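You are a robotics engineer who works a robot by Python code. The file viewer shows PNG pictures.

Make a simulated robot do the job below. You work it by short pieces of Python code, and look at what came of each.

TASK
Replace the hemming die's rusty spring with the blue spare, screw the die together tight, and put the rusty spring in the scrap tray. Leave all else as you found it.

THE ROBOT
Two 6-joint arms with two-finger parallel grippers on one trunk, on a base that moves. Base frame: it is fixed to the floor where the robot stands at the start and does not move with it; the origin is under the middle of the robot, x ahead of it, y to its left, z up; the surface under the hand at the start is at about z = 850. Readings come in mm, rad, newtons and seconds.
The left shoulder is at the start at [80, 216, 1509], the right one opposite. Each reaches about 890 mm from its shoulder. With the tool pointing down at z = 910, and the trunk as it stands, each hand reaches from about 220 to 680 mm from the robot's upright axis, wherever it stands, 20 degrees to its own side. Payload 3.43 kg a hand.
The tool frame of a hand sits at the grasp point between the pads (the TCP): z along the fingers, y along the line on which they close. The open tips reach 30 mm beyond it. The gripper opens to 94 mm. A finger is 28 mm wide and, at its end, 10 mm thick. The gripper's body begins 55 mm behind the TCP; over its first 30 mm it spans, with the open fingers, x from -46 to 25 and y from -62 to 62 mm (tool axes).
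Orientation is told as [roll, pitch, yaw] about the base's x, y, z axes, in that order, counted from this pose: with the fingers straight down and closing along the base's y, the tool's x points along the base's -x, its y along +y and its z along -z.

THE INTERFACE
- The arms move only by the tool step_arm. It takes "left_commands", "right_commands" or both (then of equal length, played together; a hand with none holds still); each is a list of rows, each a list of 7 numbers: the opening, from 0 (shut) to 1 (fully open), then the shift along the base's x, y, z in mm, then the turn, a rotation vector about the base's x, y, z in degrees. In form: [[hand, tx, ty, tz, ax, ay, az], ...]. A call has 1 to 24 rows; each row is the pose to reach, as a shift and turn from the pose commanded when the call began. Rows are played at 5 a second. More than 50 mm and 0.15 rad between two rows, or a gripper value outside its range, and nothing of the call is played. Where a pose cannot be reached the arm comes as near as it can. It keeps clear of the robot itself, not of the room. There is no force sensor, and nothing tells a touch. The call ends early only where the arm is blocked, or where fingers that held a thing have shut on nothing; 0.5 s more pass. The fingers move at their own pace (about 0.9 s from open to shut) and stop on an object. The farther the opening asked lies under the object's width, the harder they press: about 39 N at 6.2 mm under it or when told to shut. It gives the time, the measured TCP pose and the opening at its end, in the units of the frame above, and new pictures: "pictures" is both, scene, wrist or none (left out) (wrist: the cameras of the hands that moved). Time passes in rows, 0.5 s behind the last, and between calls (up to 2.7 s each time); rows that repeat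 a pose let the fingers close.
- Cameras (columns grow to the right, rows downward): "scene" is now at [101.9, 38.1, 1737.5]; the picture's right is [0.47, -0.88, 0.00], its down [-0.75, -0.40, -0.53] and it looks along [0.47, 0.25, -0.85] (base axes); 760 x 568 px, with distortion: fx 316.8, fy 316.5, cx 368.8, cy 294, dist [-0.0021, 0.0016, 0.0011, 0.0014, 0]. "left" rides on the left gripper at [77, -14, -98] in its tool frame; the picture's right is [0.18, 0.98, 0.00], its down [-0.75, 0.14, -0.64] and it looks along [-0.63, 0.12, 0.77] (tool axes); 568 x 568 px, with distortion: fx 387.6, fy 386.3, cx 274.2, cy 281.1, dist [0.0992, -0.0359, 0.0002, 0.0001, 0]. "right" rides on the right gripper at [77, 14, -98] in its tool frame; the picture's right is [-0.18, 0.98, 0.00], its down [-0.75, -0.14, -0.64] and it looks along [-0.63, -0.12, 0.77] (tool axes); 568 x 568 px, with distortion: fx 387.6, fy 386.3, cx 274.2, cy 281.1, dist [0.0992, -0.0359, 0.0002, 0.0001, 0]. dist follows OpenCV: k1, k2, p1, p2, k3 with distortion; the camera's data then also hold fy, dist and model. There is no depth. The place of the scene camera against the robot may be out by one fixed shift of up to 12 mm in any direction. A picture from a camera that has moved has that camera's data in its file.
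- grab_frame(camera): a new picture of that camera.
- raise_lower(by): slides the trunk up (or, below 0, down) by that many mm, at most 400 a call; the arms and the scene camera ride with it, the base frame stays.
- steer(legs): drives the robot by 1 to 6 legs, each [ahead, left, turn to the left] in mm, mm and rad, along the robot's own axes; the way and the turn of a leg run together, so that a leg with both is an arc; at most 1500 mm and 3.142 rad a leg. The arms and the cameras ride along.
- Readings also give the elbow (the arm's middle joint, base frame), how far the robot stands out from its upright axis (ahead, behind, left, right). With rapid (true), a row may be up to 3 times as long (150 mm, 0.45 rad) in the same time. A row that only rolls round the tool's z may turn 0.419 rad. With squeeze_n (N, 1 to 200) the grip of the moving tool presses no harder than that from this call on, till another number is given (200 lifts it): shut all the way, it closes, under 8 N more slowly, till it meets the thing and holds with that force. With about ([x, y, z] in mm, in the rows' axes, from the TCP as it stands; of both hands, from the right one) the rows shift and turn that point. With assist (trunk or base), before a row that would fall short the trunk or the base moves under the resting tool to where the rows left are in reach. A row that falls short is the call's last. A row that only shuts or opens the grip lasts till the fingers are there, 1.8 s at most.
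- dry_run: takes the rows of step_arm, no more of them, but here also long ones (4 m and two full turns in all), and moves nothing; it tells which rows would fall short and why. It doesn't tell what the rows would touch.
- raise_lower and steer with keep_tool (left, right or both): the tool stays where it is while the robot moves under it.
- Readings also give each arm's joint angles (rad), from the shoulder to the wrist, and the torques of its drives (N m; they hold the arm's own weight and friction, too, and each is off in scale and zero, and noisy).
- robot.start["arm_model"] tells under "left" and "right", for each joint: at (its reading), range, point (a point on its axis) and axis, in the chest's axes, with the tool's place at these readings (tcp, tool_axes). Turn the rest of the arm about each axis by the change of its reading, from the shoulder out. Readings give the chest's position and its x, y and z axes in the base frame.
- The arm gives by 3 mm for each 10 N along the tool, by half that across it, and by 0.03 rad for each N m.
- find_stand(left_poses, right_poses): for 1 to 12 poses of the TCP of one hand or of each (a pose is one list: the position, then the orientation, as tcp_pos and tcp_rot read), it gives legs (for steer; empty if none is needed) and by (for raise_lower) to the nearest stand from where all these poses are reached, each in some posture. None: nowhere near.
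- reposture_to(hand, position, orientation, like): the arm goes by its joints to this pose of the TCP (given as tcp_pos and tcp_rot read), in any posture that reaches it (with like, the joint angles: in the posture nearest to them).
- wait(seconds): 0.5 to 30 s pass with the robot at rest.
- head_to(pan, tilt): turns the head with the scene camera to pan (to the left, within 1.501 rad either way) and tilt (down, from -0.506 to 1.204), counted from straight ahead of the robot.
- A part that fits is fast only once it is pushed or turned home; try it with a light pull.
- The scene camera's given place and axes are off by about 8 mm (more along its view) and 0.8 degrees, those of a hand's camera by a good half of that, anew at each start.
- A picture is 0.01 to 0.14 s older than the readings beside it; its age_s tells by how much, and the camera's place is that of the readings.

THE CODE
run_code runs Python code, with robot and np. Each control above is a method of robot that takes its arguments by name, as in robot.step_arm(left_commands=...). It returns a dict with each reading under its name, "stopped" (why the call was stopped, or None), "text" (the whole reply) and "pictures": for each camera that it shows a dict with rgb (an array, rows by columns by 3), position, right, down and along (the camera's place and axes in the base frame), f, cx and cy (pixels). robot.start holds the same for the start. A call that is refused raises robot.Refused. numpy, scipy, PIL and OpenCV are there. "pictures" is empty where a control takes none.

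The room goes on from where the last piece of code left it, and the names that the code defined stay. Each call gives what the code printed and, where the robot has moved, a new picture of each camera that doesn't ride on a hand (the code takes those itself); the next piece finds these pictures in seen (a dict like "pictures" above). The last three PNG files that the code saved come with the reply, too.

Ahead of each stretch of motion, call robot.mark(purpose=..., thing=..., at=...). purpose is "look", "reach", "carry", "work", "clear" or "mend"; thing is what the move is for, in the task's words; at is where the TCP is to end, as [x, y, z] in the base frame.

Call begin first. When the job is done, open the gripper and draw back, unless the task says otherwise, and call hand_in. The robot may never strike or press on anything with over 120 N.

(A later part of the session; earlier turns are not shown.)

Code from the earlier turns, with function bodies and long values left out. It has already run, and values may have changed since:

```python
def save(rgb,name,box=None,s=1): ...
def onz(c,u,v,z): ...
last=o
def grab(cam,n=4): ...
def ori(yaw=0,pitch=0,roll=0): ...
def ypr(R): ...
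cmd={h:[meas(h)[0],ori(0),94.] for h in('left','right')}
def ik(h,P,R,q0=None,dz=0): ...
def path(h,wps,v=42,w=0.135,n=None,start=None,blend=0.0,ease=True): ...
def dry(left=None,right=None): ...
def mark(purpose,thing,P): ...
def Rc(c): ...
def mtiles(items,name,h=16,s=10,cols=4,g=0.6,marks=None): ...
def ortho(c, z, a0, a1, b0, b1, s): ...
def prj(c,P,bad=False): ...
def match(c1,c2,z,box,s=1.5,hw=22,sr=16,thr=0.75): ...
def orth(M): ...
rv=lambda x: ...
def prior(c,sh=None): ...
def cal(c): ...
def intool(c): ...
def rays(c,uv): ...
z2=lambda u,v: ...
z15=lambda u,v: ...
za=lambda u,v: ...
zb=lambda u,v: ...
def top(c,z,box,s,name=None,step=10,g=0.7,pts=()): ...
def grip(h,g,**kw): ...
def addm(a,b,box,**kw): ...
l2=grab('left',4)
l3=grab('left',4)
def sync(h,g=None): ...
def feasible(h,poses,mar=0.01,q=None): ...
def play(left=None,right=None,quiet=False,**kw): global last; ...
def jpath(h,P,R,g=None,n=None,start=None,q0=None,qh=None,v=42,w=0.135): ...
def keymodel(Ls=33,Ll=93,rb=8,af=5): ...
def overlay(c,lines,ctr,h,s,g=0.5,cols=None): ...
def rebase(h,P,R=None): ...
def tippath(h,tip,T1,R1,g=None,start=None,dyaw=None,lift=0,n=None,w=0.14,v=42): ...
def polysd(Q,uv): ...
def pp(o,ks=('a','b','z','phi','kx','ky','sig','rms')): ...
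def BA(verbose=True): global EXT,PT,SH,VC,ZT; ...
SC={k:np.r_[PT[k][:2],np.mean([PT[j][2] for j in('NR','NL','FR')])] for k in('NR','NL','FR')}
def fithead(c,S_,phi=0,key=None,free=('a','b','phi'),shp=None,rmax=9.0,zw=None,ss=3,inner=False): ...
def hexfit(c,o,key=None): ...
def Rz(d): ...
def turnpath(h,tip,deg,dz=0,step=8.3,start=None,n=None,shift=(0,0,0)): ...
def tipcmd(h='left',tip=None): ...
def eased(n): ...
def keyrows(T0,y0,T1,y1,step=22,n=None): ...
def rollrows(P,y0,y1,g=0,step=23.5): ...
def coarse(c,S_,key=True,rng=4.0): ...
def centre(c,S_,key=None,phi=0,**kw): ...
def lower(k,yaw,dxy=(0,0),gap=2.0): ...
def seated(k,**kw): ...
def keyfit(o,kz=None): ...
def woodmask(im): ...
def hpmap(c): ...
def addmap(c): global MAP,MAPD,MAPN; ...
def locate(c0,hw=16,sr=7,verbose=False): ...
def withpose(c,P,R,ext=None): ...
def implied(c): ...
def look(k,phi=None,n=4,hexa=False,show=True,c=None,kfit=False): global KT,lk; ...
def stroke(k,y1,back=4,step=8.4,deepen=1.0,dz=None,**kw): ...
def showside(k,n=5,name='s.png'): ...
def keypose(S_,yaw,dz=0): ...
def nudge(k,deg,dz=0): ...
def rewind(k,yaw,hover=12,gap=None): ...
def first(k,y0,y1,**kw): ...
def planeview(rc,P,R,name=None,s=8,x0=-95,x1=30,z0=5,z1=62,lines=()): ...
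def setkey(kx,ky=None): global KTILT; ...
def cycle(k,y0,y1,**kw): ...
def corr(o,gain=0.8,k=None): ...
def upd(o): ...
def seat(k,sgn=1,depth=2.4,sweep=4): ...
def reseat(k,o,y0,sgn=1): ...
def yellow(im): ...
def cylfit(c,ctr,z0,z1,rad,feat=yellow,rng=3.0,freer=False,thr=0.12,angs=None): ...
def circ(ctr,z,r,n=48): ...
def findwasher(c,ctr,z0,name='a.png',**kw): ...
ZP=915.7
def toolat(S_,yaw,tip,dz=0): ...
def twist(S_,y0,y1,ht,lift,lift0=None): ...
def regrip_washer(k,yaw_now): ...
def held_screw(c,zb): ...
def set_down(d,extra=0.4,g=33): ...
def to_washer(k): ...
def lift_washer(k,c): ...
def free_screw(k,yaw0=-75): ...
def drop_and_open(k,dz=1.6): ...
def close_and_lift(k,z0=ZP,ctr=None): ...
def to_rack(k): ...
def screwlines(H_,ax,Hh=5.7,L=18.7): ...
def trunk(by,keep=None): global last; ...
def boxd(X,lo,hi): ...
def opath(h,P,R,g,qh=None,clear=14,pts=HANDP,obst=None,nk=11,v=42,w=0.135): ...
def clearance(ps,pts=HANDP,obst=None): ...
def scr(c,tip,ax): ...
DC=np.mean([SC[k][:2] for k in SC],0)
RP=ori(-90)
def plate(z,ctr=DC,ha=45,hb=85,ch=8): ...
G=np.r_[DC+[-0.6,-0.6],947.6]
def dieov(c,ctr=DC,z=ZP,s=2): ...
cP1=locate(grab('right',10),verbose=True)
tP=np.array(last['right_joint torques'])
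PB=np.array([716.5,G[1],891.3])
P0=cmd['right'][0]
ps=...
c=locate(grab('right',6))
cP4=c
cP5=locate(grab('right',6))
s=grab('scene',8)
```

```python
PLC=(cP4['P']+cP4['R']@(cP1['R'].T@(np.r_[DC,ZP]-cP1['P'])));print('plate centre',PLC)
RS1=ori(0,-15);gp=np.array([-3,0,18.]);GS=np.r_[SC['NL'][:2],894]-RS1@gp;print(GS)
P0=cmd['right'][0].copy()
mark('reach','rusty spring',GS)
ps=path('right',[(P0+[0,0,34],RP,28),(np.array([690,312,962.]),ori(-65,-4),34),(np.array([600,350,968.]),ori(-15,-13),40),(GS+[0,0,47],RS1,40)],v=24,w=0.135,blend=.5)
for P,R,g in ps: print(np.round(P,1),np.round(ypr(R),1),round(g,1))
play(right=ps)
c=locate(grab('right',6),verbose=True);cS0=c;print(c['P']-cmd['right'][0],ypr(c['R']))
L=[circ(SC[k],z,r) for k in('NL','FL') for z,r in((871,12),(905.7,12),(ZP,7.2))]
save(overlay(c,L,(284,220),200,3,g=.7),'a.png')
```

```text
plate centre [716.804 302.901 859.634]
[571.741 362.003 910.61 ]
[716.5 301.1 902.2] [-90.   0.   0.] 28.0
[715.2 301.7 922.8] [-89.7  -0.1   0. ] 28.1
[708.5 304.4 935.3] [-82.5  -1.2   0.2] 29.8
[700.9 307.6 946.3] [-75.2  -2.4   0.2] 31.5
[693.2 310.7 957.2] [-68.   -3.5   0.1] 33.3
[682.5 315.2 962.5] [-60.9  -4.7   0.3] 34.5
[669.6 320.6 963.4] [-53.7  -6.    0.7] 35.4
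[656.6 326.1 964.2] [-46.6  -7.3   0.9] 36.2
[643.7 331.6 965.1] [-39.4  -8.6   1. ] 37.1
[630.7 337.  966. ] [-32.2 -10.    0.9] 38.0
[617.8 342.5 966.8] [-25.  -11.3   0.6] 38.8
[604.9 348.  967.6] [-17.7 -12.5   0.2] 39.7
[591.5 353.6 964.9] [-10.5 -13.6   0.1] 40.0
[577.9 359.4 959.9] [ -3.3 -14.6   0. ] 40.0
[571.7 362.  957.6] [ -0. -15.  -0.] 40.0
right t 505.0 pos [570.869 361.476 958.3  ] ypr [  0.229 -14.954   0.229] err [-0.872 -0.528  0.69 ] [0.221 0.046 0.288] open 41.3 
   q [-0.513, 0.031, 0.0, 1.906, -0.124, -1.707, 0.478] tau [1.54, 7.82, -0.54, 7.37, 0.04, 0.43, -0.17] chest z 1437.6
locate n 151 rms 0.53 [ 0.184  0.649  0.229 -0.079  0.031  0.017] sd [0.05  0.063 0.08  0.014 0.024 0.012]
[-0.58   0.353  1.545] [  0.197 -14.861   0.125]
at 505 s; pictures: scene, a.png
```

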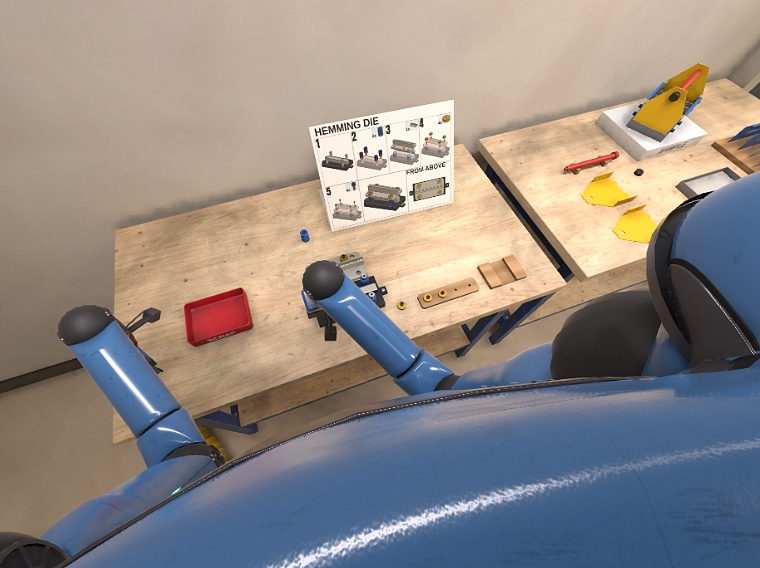

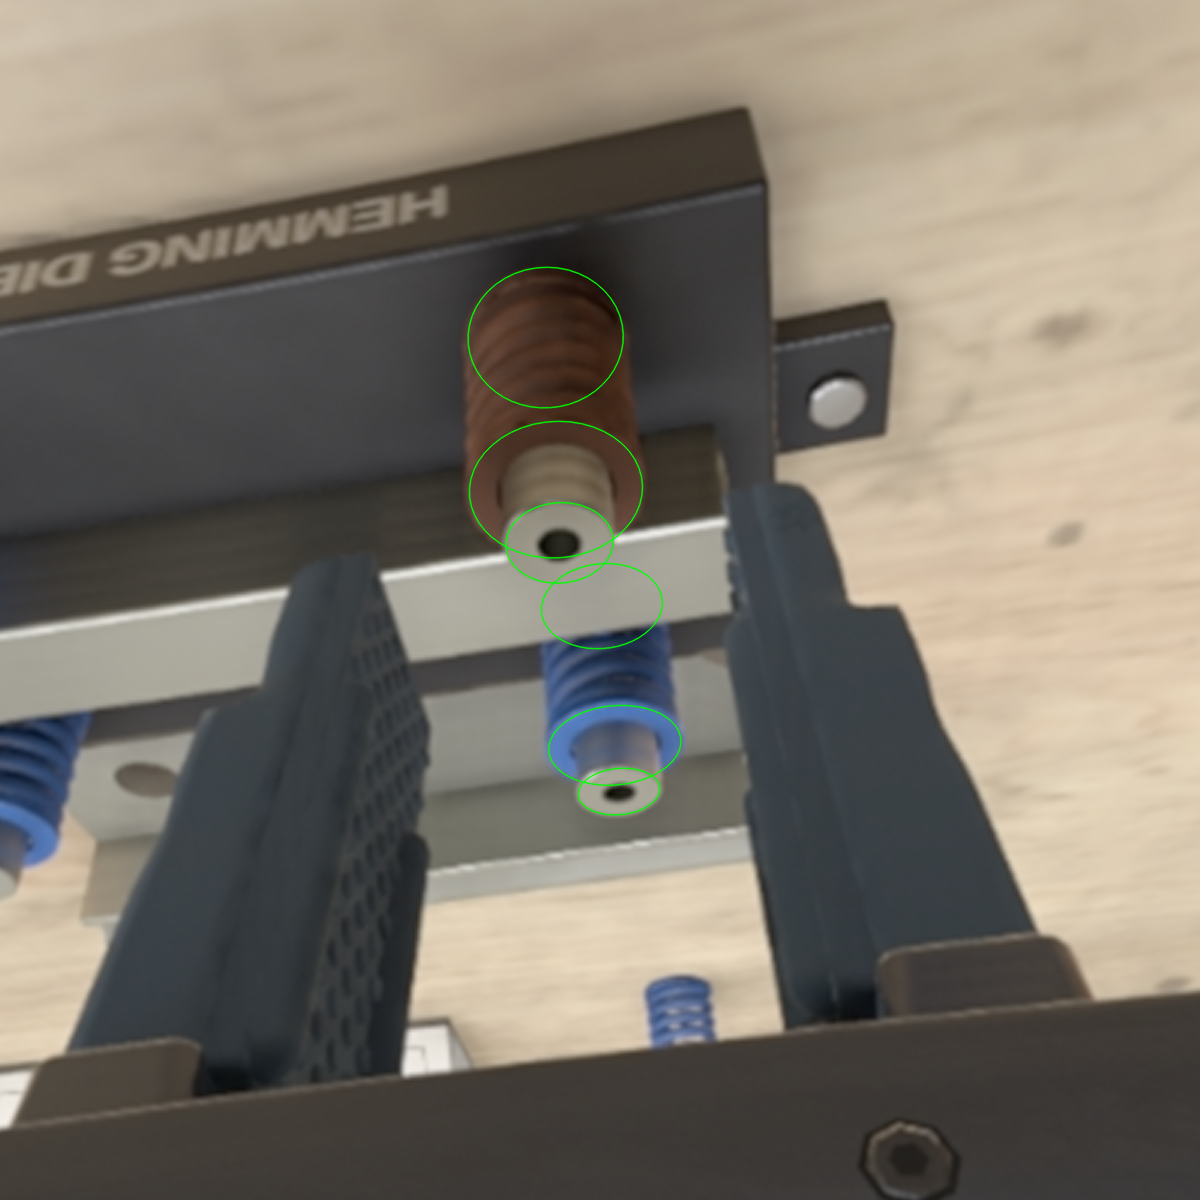

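```python
px=lambda x,y:(84+x/3,20+y/3)
print('base top corner',[onz(c,*px(765,183),z) for z in(869.6,871.6)],'base bottom',onz(c,*px(748,107),ZT))
print('anvil foot',onz(c,*px(712,425),871))
for z in(888,892,896): print('anvil top',onz(c,*px(720,520),z),onz(c,*px(720,617),z))
print('spare front',onz(c,*px(678,976),ZT),onz(c,*px(646,995),ZT),onz(c,*px(711,990),ZT))
off=c['P']-cmd['right'][0]
play(right=path('right',[(GS-[0,off[1]*.5,.5],RS1,36)],v=12))
c=locate(grab('right',6),verbose=True);cS1=c;print(c['P']-GS,ypr(c['R']))
save(overlay(c,L,(284,220),150,3,g=.7),'a.png')
```

```text
base top corner [array([562.779, 396.417, 869.6  ]), array([561.648, 396.167, 871.6  ])] base bottom [562.444 396.718 849.572]
anvil foot [600.428 386.387 871.   ]
anvil top [605.772 385.316 888.   ] [628.841 383.85  888.   ]
anvil top [602.03 385.06 892.  ] [624.46  383.635 892.   ]
anvil top [598.288 384.804 896.   ] [620.078 383.42  896.   ]
spare front [855.595 358.508 849.572] [868.28  345.405 849.572] [870.622 369.241 849.572]
right t 506.6 pos [571.547 363.618 910.8  ] ypr [  0.229 -14.84    0.229] err [-0.195  1.791  0.69 ] [0.221 0.161 0.288] open 34.7 
   q [-0.513, 0.01, 0.0, 1.78, -0.122, -1.562, 0.497] tau [1.14, 7.74, -0.59, 7.78, -0.03, 0.21, -0.22] chest z 1437.6
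locate n 75 rms 0.95 [ 0.152  0.217  0.401 -0.153  0.056 -0.063] sd [0.056 0.084 0.085 0.057 0.038 0.019]
[-0.494  0.591  0.702] [  0.129 -14.718   0.086]
at 507 s; pictures: scene, a.png
```

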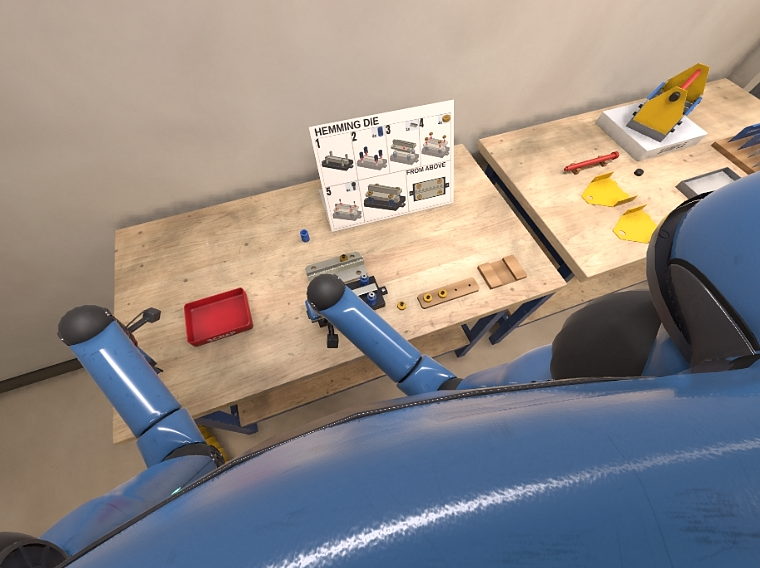

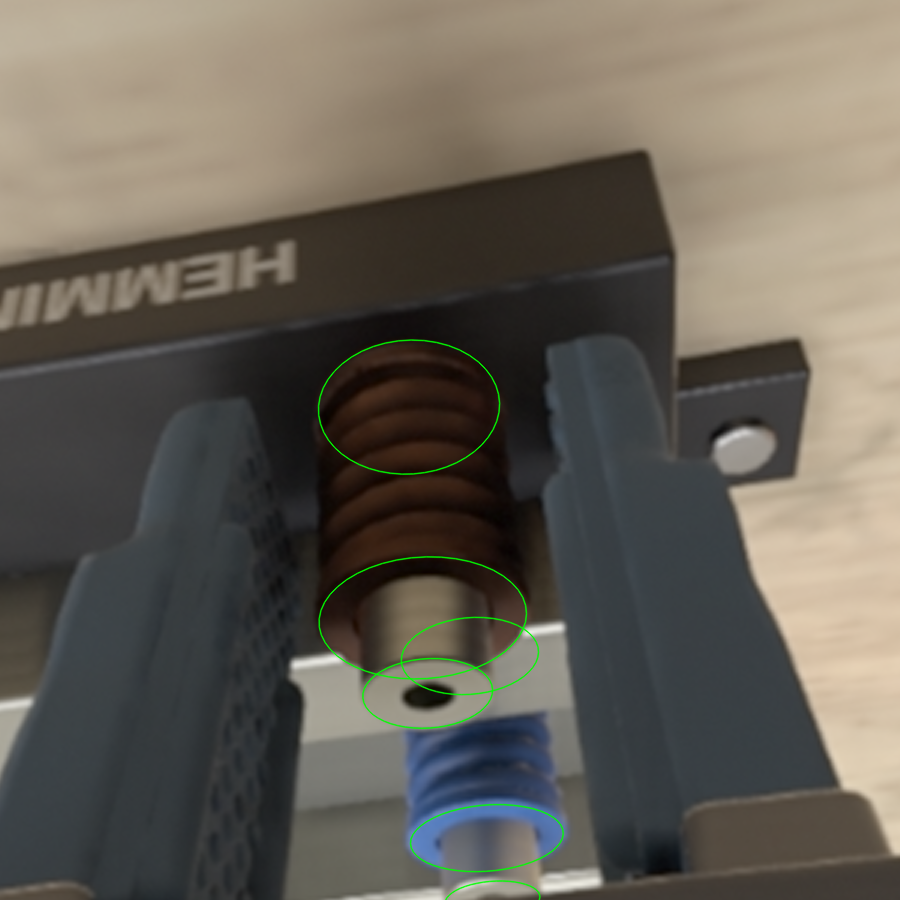

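```python
grip('right',0,squeeze_n=25)
cS2=locate(grab('right',4));SB=cS2['R'].T@(np.r_[SC['NL'][:2],871.6]-cS2['P']);print('spring bottom in tool',SB)
P0=cmd['right'][0].copy();mark('carry','rusty spring',P0+[0,0,56])
play(right=path('right',[(P0+[0,0,56],RS1,0)],v=9))
c=locate(grab('right',4));cS3=c;print(c['P']-cS2['P'])
save(np.hstack([cS2['rgb'][50:380,100:460],c['rgb'][50:380,100:460]]),'a.png',None,2)
ims=[top(cal(q),z,(600,790,540,750),3,None,20) for q in(l2,l3) for z in(852,880)]
save(np.vstack([np.hstack(ims[:2]),np.hstack(ims[2:])]),'b.png')
```

```text
right t 507.5 pos [572.783 361.668 912.3  ] ypr [  0.115 -14.84    0.115] err [ 1.042 -0.159  2.19 ] [0.111 0.161 0.144] open 24.7 
   q [-0.515, 0.01, 0.0, 1.782, -0.124, -1.564, 0.497] tau [1.34, 7.46, -0.51, 7.2, 0.03, 0.34, -0.26] chest z 1437.6
spring bottom in tool [ 2.348 -0.683 41.132]
right t 509.4 pos [570.416 360.84  965.7  ] ypr [  0.229 -14.84    0.115] err [-1.325 -0.988 -0.41 ] [0.11  0.161 0.259] open 24.7 
   q [-0.513, 0.037, 0.0, 1.923, -0.124, -1.733, 0.475] tau [1.78, 8.36, -0.86, 7.45, 0.01, 0.35, -0.21] chest z 1437.6
[-0.004 -0.567 54.51 ]
at 509 s; pictures: scene, a.png, b.png
```

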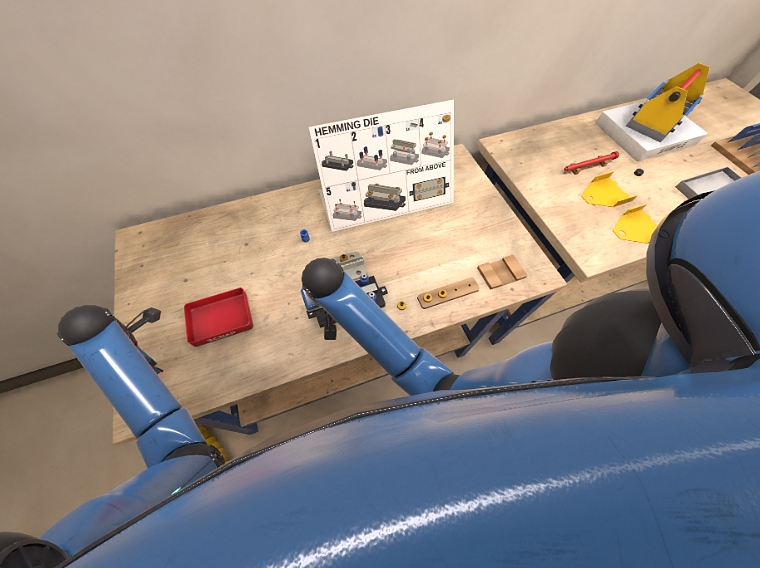

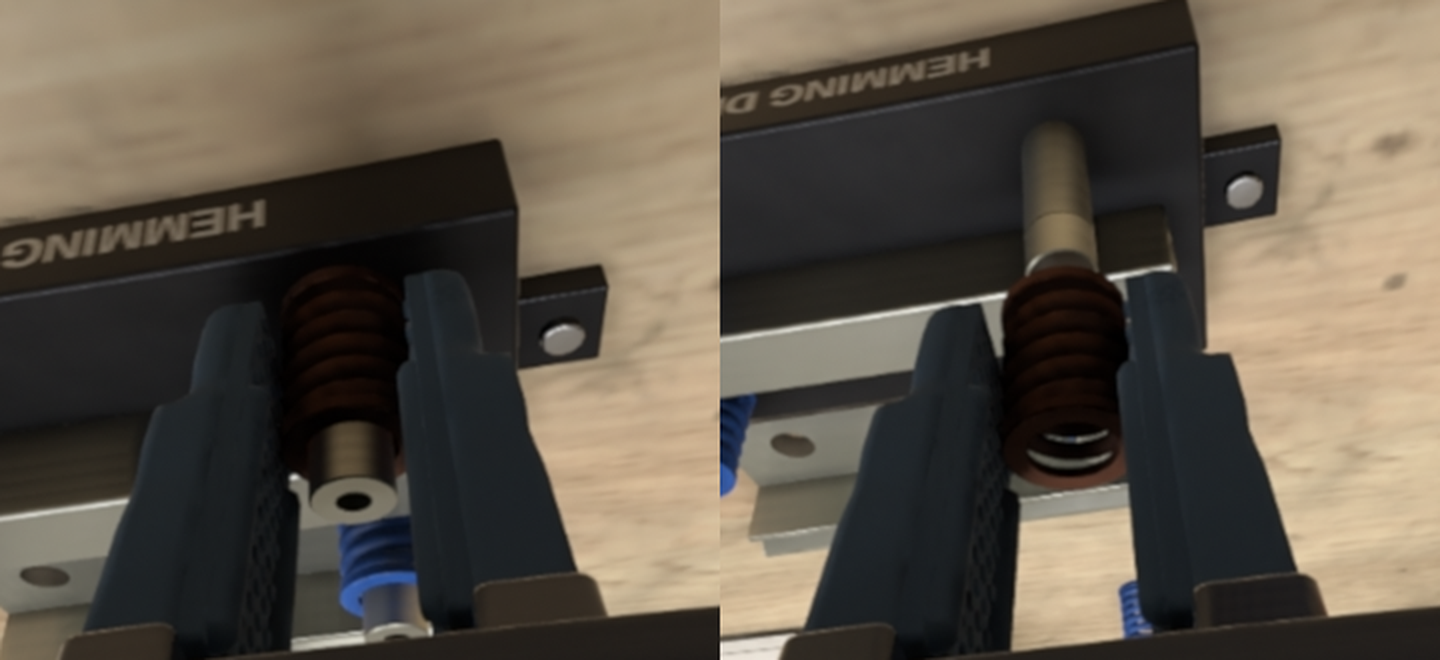

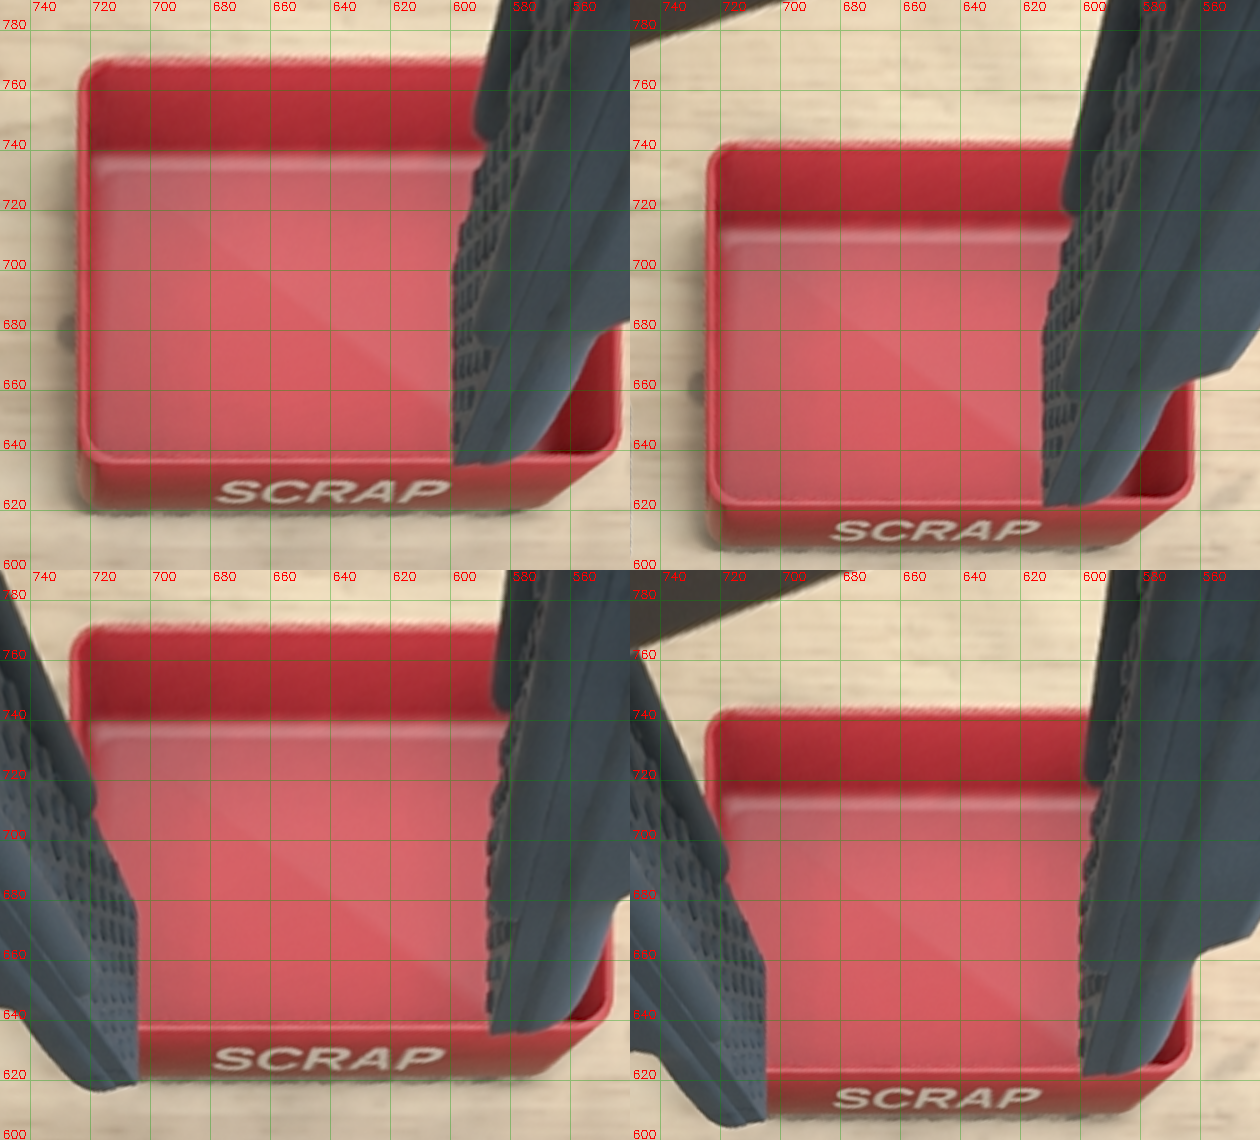

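```python
RT2=ori(40,-15);PT2=np.array([668,612,853.2])-RT2@SB;print(PT2,ik('right',PT2,RT2))
P0=cmd['right'][0].copy();mark('carry','rusty spring',PT2)
ps=path('right',[(P0+[6,50,2],ori(7,-15),0),(PT2+[-8,-18,58],RT2,0),(PT2+[0,0,30],RT2,0),(PT2+[0,0,7],RT2,0)],v=32,blend=.6)+[(PT2+[0,0,2.5],RT2,0),(PT2,RT2,0)]
for P,R,g in ps: print(np.round(P+R@SB,1))
play(right=ps)
c=cal(grab('right',4));save(c['rgb'],'a.png',None,1.5);print(c['P']+c['R']@SB)
```

```text
[661.144 607.138 893.538] (array([-0.752,  0.694,  0.   ,  0.704, -0.015, -1.136,  0.059]), 0.0, 0.669)
[582.1 377.9 926.4]
[586.7 408.1 927.2]
[596.4 437.  925.5]
[608.  465.3 922.9]
[619.5 493.7 920.4]
[631.  522.  917.8]
[642.4 550.3 915.2]
[653.7 578.4 912.4]
[663.1 600.9 899.6]
[667.9 611.7 873.6]
[668.  612.  860.2]
[668.  612.  855.7]
[668.  612.  853.2]
right t 512.4 pos [660.815 607.002 894.2  ] ypr [ 40.05  -14.84   -0.115] err [-0.328 -0.136  0.662] [-0.188  0.052  0.02 ] open 24.7 
   q [-0.756, 0.698, 0.0, 0.696, -0.017, -1.133, 0.061] tau [1.13, 18.37, -1.01, 7.44, 0.06, 0.48, -0.08] chest z 1437.6
[667.154 612.236 854.149]
at 512 s; pictures: scene, a.png
```

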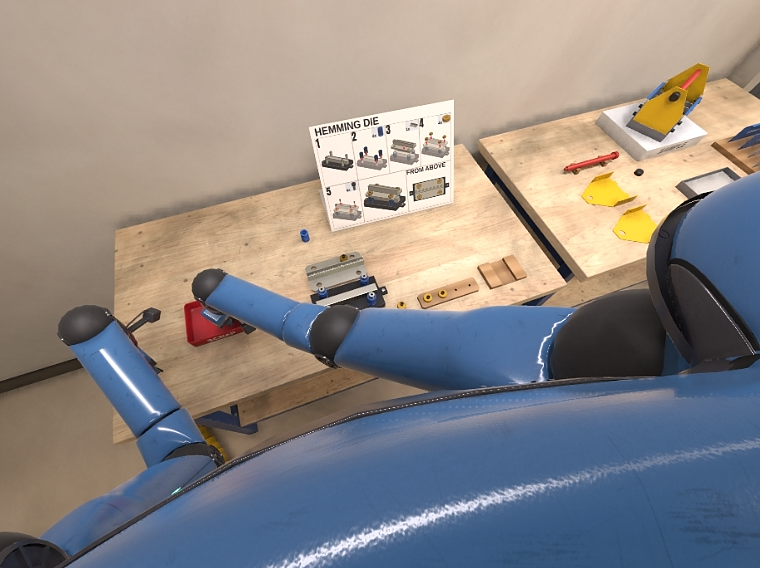

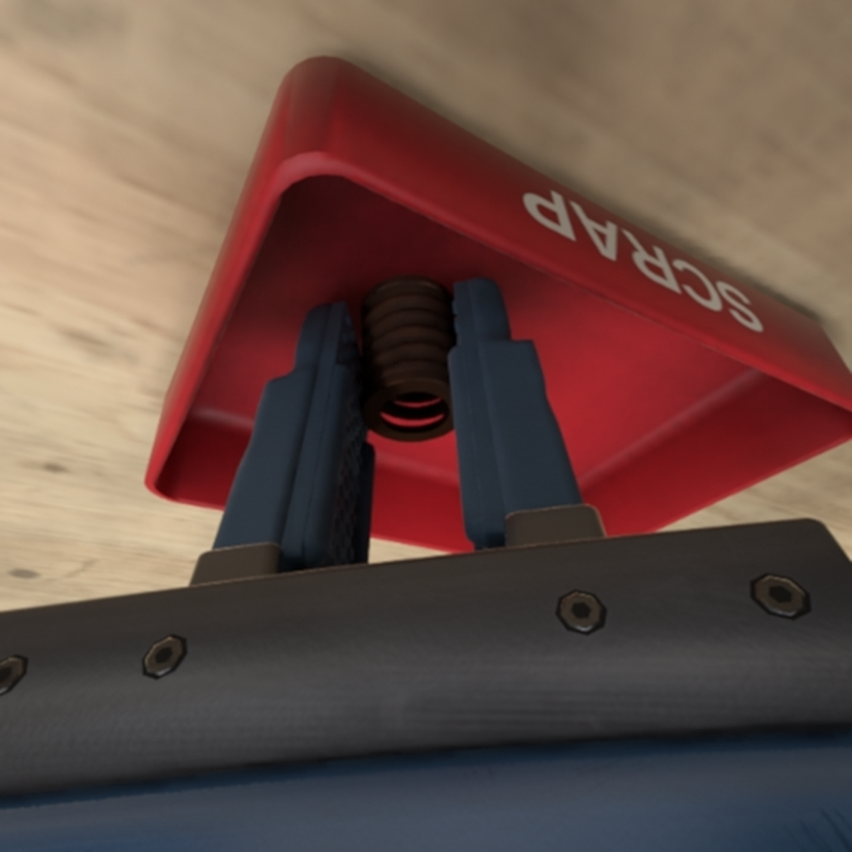

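```python
mark('clear','rusty spring',PT2+[0,0,40])
grip('right',38,quiet=True)
BS=np.array([868,357.]);RB=ori(14,-34);gpb=np.array([0,0,21.]);GB=np.r_[BS,ZT+24]-RB@gpb;print(GB,ik('right',GB,RB))
mark('reach','blue spare spring',GB)
ps=path('right',[(PT2+[0,0,42],RT2,38),(np.array([720,510,950.]),ori(30,-23),42),(GB+[-22,-4,32],RB,42)],v=36,blend=.6)
for P,R,g in ps: print(np.round(P,1))
play(right=ps)
c=locate(grab('right',6),verbose=True);cB0=c;print(c['P']-cmd['right'][0],ypr(c['R']))
def sprl(ctr,z0): return [circ(ctr,z0,12.3),circ(ctr,z0+34,12.3),circ(ctr,z0+34,7.9)]
save(overlay(c,sprl(BS,ZT),(284,240),120,4,g=.7),'a.png')
```

```text
[856.606 354.159 890.982] (array([-0.255,  0.698,  0.   ,  0.595, -0.009, -0.699,  0.016]), 0.0, 0.56)
[661.1 607.1 913.1]
[668.5 595.  936. ]
[686.1 566.  941.7]
[704.3 535.8 946.2]
[723.1 506.1 948.3]
[743.4 477.4 944.5]
[763.9 448.8 939.7]
[784.4 420.2 934.8]
[804.9 391.6 930. ]
[825.4 363.  925.2]
[834.6 350.2 923. ]
right t 515.8 pos [835.727 350.228 923.3  ] ypr [ 14.439 -33.976   0.115] err [1.121 0.069 0.318] [0.086 0.046 0.503] open 41.4 
   q [-0.255, 0.548, 0.0, 0.967, 0.0, -0.922, 0.002] tau [1.65, 16.85, -0.62, 7.81, 0.1, 1.01, -0.13] chest z 1437.6
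locate n 56 rms 1.27 [-0.288 -0.166  0.542 -0.164 -0.047 -0.102] sd [0.092 0.085 0.079 0.049 0.064 0.047]
[ 0.485 -0.802  1.049] [ 14.4   -33.939  -0.08 ]
at 516 s; pictures: scene, a.png
```

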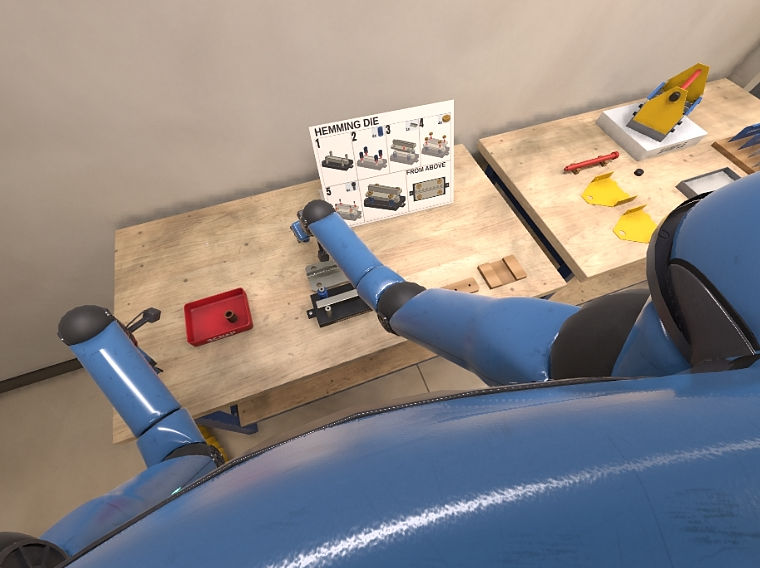

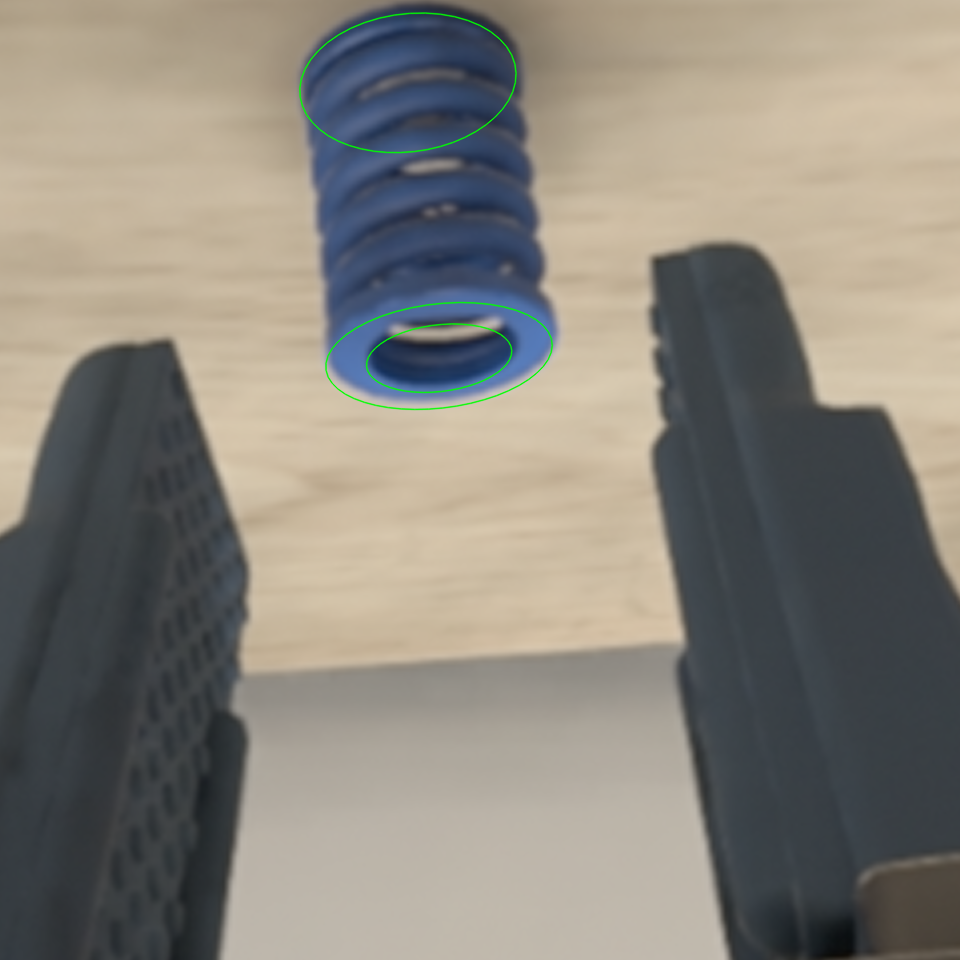

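```python
px=lambda x,y:(164+x/4,120+y/4)
tp=[onz(c,*px(*p),ZT+34) for p in((328,362),(557,334),(450,294),(430,401))];print(tp,np.mean(tp,0))
print(onz(c,*px(425,4),ZT))
BS=np.array([866.3,356.9]);GB=np.r_[BS,ZT+24]-RB@gpb
off=c['P']-cmd['right'][0]
play(right=path('right',[(GB-off*.7,RB,36)],v=12))
c=locate(grab('right',6),verbose=True);cB1=c;print(c['P']-GB,ypr(c['R']))
save(overlay(c,sprl(BS,ZT),(284,240),120,4,g=.7),'a.png')
```

```text
[array([867.443, 344.97 , 883.572]), array([863.527, 369.277, 883.572]), array([854.042, 356.734, 883.572]), array([878.291, 357.018, 883.572])] [865.826 357.    883.572]
[854.423 357.73  849.572]
right t 517.1 pos [854.531 355.79  890.2  ] ypr [ 14.037 -33.862   0.   ] err [-0.036  1.169 -0.047] [-0.033  0.134  0.037] open 36.6 
   q [-0.258, 0.695, 0.0, 0.599, -0.01, -0.7, 0.019] tau [1.04, 17.34, -0.8, 8.01, 0.08, 0.81, -0.13] chest z 1437.6
locate n 40 rms 1.25 [ 0.141 -0.719  0.411 -0.071 -0.051 -0.068] sd [0.062 0.04  0.047 0.041 0.063 0.045]
[-0.339  1.045 -0.092] [ 13.965 -33.879  -0.039]
at 517 s; pictures: scene, a.png
```

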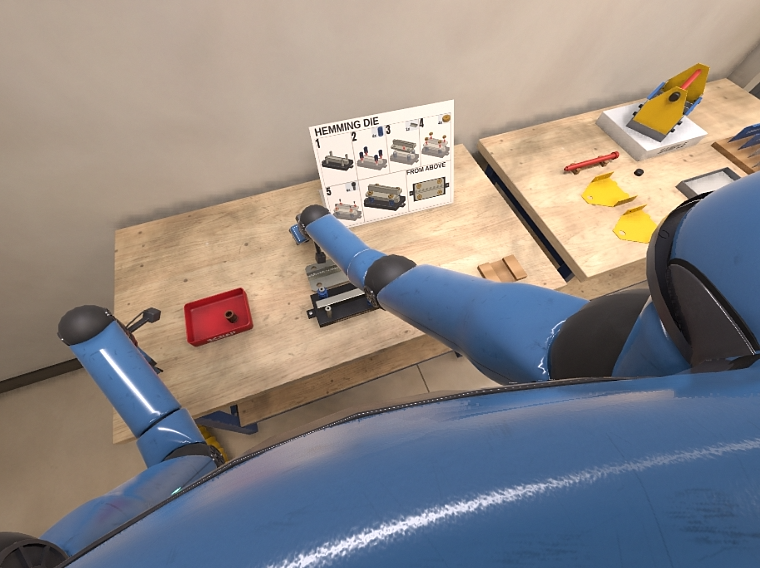

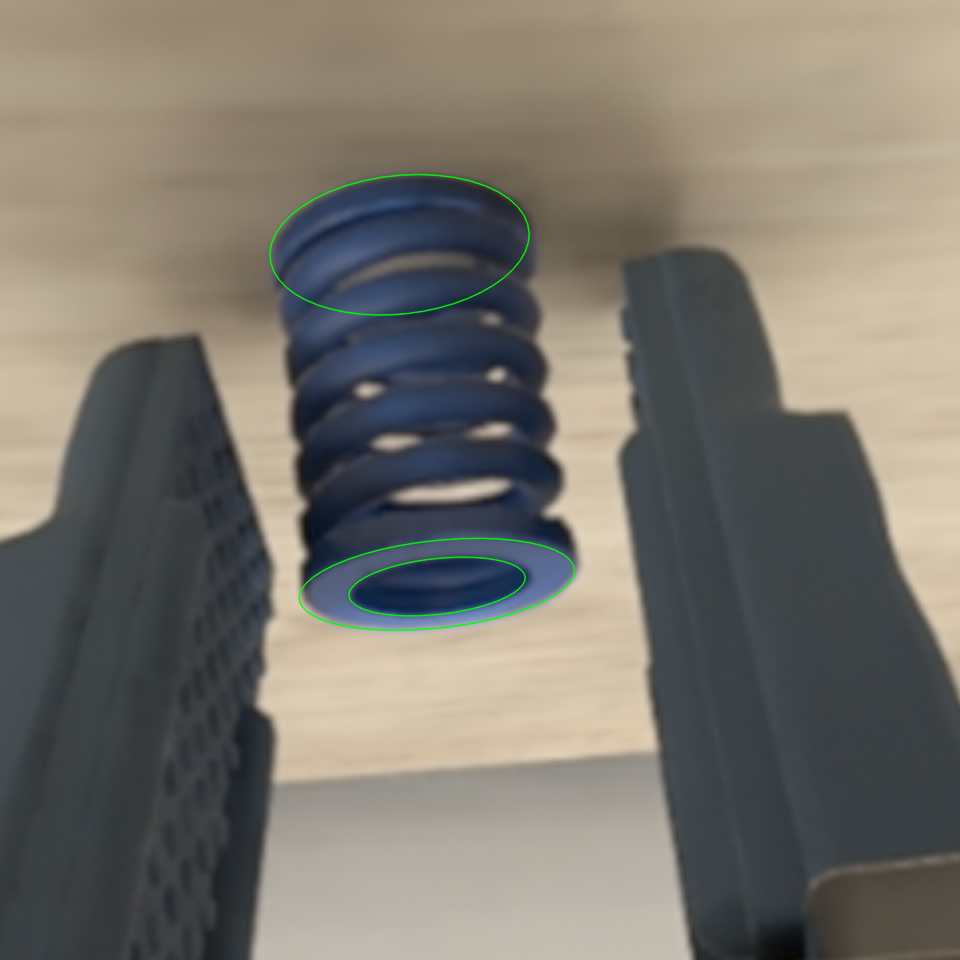

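```python
grip('right',0,squeeze_n=25)
cB2=locate(grab('right',6));SB=cB2['R'].T@(np.r_[BS,ZT]-cB2['P']);SA=cB2['R'].T@[0,0,1.];print(SB,SA);SB[1]=0
def heldspr(c,SB=None,SA=None):
    SB=globals()['SB'] if SB is None else SB;SA=globals()['SA'] if SA is None else SA
    u=np.cross(SA,[0,1,0]);u/=np.linalg.norm(u);v=np.cross(SA,u);t=np.linspace(0,2*np.pi,48)[:,None]
    return [c['P']+(SB+SA*d+r*(np.cos(t)*u+np.sin(t)*v))@c['R'].T for d,r in((0,12.3),(34,12.3),(34,7.9))]
i1=overlay(cB2,heldspr(cB2),(274,215),100,4.5,g=.7)
assert last['right_opening']>23.5
RB2=ori(0,-34);TOPNL=np.r_[SC['NL'][:2],ZP];PN=TOPNL-RB2@SB
mark('carry','blue spare spring',PN-[0,0,43])
P0=cmd['right'][0].copy()
ps=path('right',[(P0+[-4,0,30],RB,0),(np.array([740,357,972.]),ori(8,-34),0),(PN+[8,0,20],RB2,0),(PN+[0,0,8],RB2,0)],v=30,blend=.6)+[(PN+[0,0,4],RB2,0)]
for P,R,g in ps: print(np.round(P+R@SB,1))
play(right=ps)
c=locate(grab('right',6),verbose=True);cB3=c;print(c['P']+c['R']@SB-TOPNL,c['R']@SA)
i2=overlay(c,heldspr(c)+[circ(TOPNL,ZP,7.2),circ(TOPNL,871.6,7.2)],(274,185),100,4.5,g=.7)
save(np.hstack([i1,i2]),'a.png')
```

```text
right t 518.3 pos [854.138 354.136 889.7  ] ypr [ 14.037 -33.862   0.   ] err [-0.428 -0.485 -0.547] [-0.033  0.134  0.037] open 24.6 
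   q [-0.258, 0.693, 0.0, 0.6, -0.01, -0.702, 0.021] tau [1.25, 17.15, -0.82, 7.59, 0.09, 0.76, -0.16] chest z 1437.6
[12.51  -1.227 40.938] [-0.558 -0.001 -0.83 ]
[864.7 357.7 864.4]
[850.8 357.8 884.3]
[826.3 358.  896.4]
[801.3 358.3 908.1]
[776.3 358.5 919.9]
[750.7 358.8 929.3]
[723.5 359.3 931.9]
[695.9 359.9 932.7]
[668.3 360.4 933.4]
[640.6 361.  934.2]
[613.  361.5 935. ]
[587.4 361.9 931.8]
[579.3 362.  923.7]
[579.3 362.  919.7]
right t 521.4 pos [567.052 362.23  961.3  ] ypr [  0.115 -33.919   0.229] err [0.275 0.227 0.665] [0.19  0.081 0.243] open 24.6 
   q [-0.623, -0.136, 0.0, 2.0, -0.335, -1.374, 0.604] tau [1.72, 4.8, -1.0, 8.17, -0.19, 0.83, -0.22] chest z 1437.6
locate n 98 rms 0.49 [-0.71  -0.256 -0.47  -0.079  0.067 -0.11 ] sd [0.108 0.119 0.152 0.025 0.037 0.024]
[-1.002  0.888  4.009] [ 0.002 -0.002  1.   ]
at 521 s; pictures: scene, a.png
```

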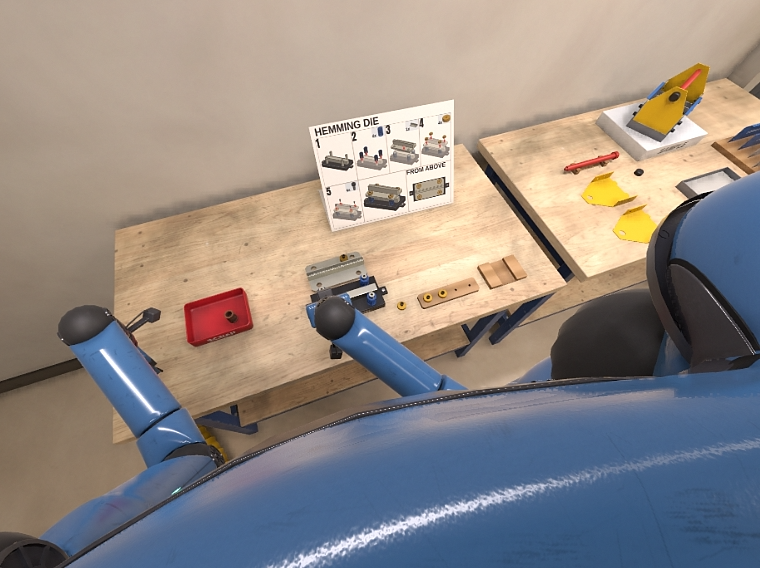

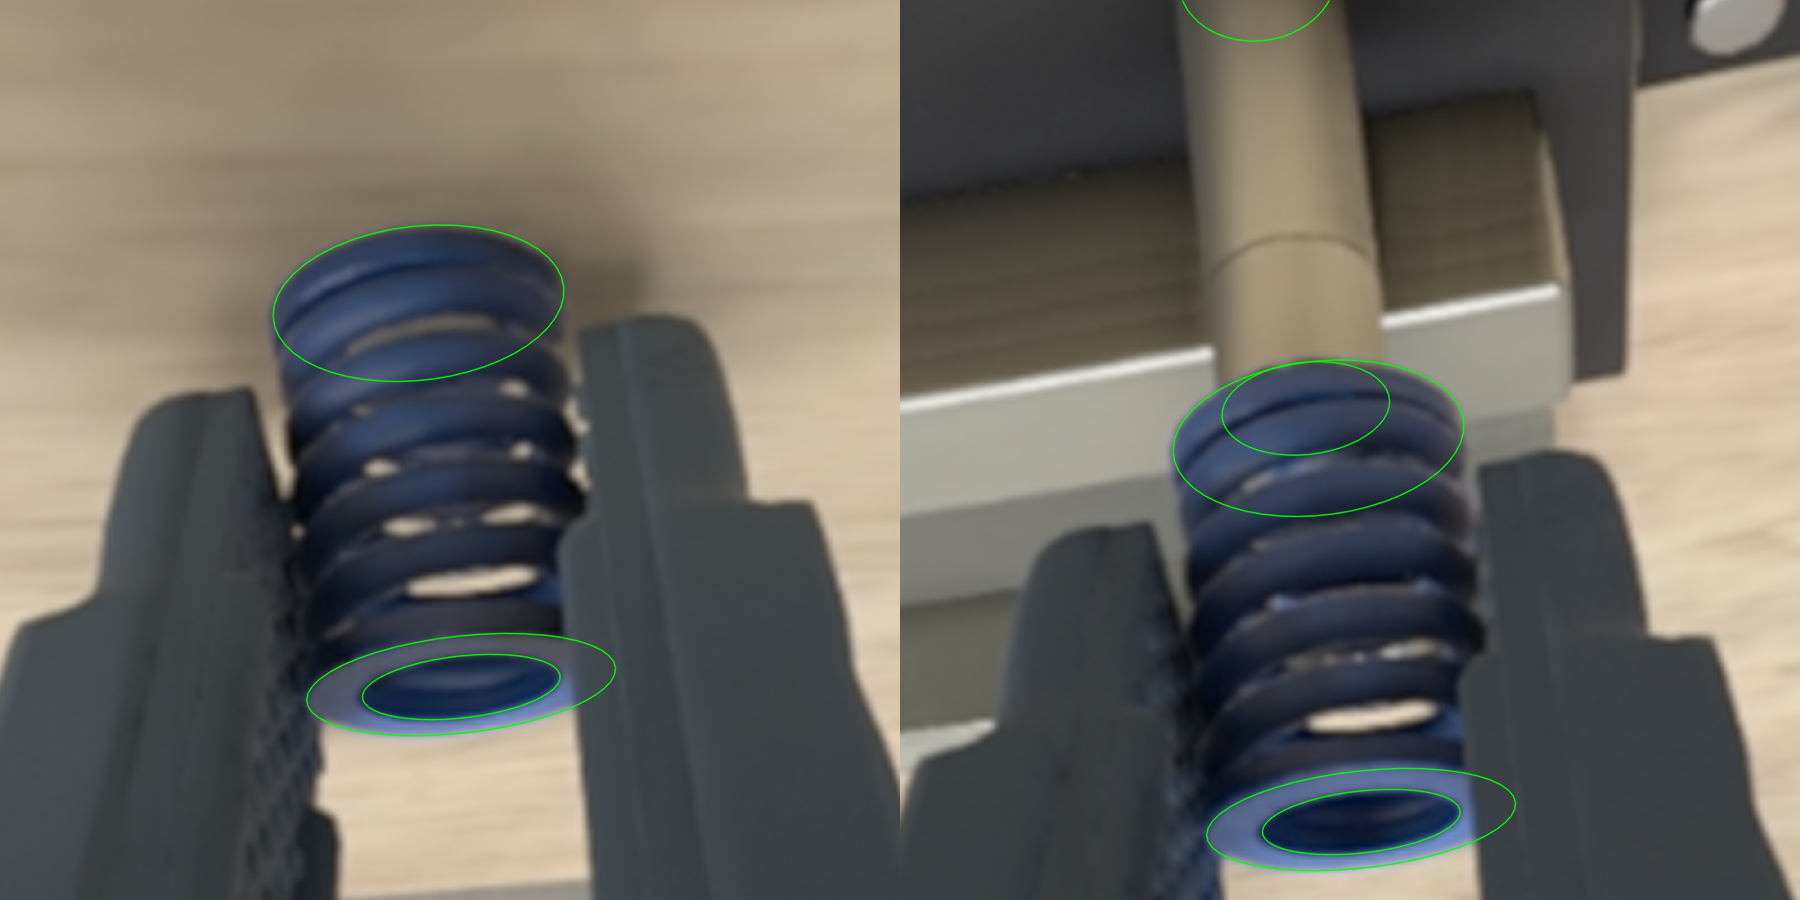

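```python
SB=SB+RB2.T@[0.25,0,0]
def err(c,tip,tgt): return c['P']+c['R']@tip-tgt
e=err(c,SB,TOPNL);P0=cmd['right'][0].copy()
play(right=[(P0-[e[0],e[1],1.2],RB2,0),(P0-[e[0],e[1],e[2]-1.2],RB2,0)],quiet=True)
c=locate(grab('right',6),verbose=True);e=err(c,SB,TOPNL);print(e)
def sprov(c): return overlay(c,heldspr(c)+[circ(TOPNL,z,7.2) for z in(ZP,905.7,871.6)],(274,185),110,4,g=.7)
i1=sprov(c)
if np.hypot(*e[:2])<0.55:
    P0=cmd['right'][0].copy();play(right=[(P0-[e[0]*.6,e[1]*.6,z],RB2,0) for z in(1,2.5,4.5,6)])
    c=locate(grab('right',6));e=err(c,SB,TOPNL);print(e)
save(np.hstack([i1,sprov(c)]),'a.png')
```

```text
locate n 93 rms 0.56 [-0.361  0.07   0.241 -0.035  0.059 -0.04 ] sd [0.122 0.129 0.166 0.029 0.039 0.025]
[0.268 0.805 1.326]
at 522 s; pictures: scene, a.png
```

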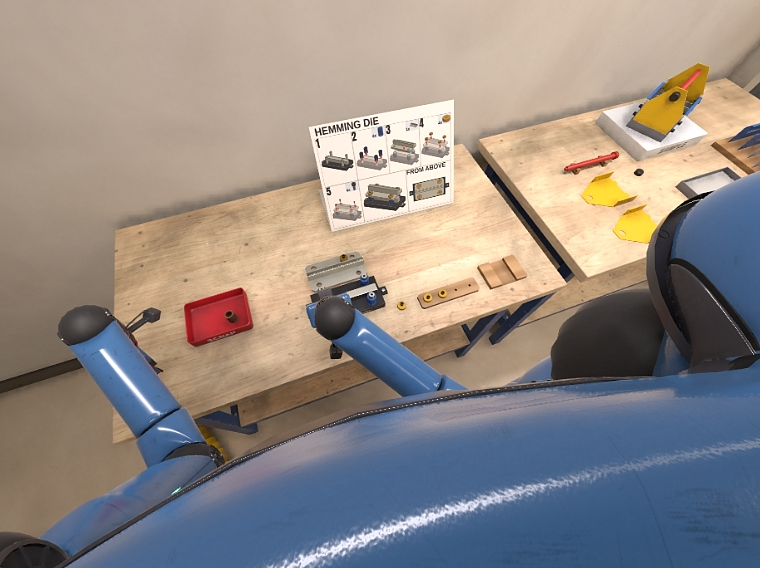

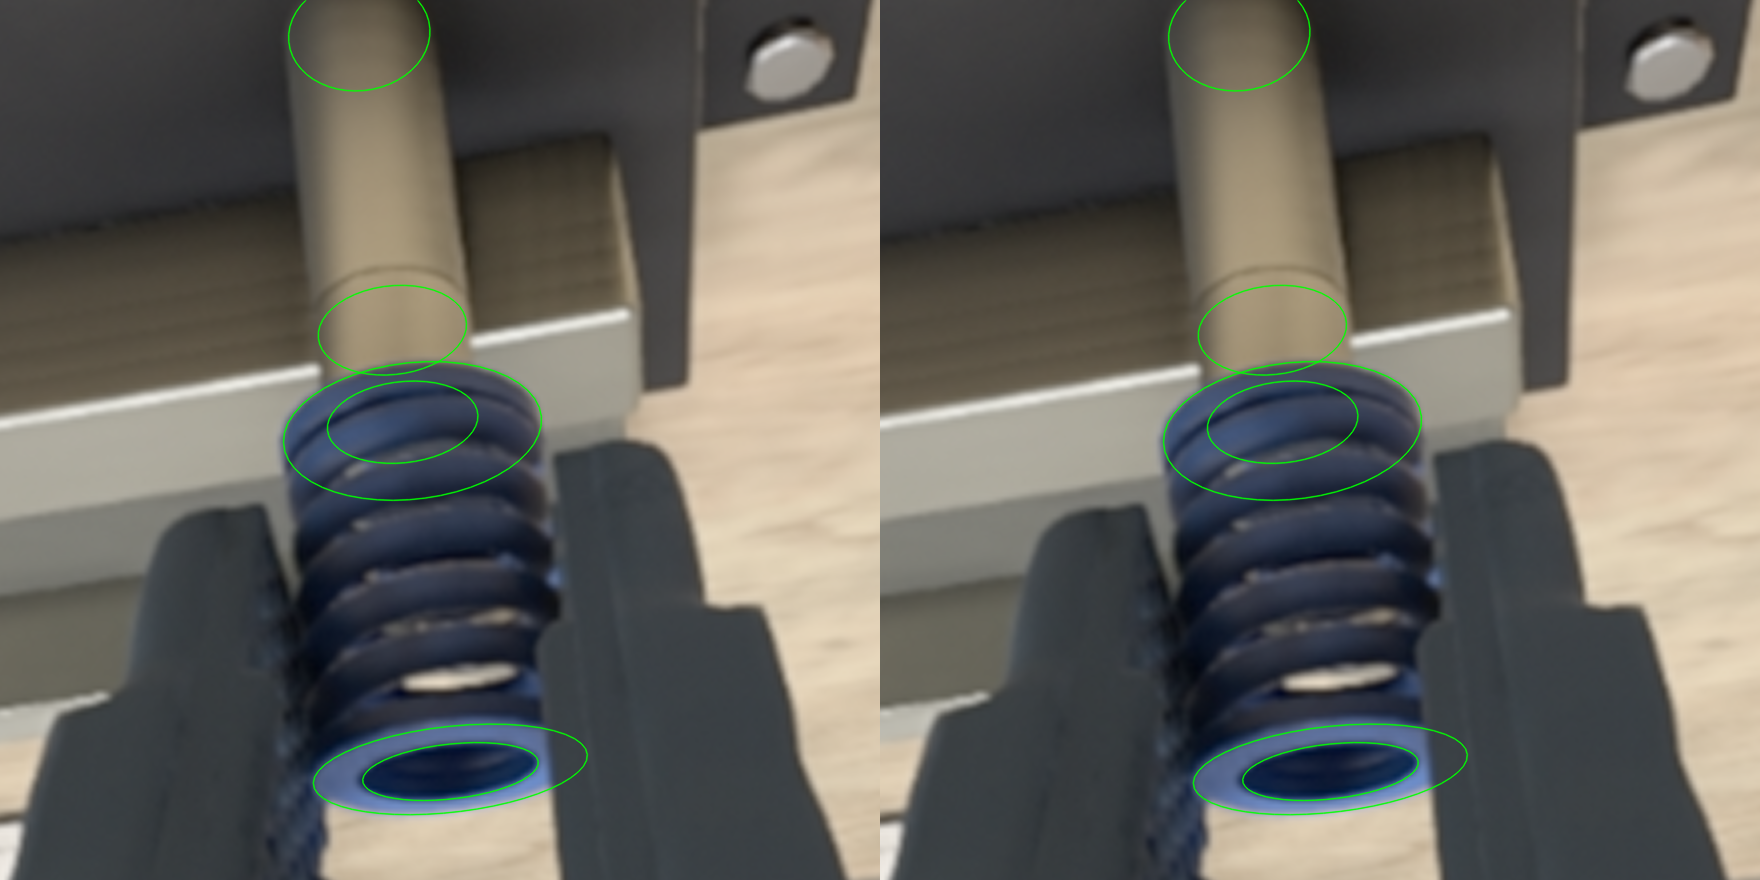

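```python
P0=cmd['right'][0].copy();t0=np.array(last['right_joint torques'])
play(right=[(P0-[0.2,0.8,z],RB2,0) for z in(0.3,1.2,3,5,6)],quiet=True)
c=locate(grab('right',6));e=err(c,SB,TOPNL);print(e,np.array(last['right_joint torques'])-t0)
save(np.hstack([i1,sprov(c)]),'a.png')
```

```text
[ 0.038 -0.588 -4.777] [-0.38  0.81  0.17 -0.05  0.02 -0.15  0.  ]
at 523 s; pictures: scene, a.png
```

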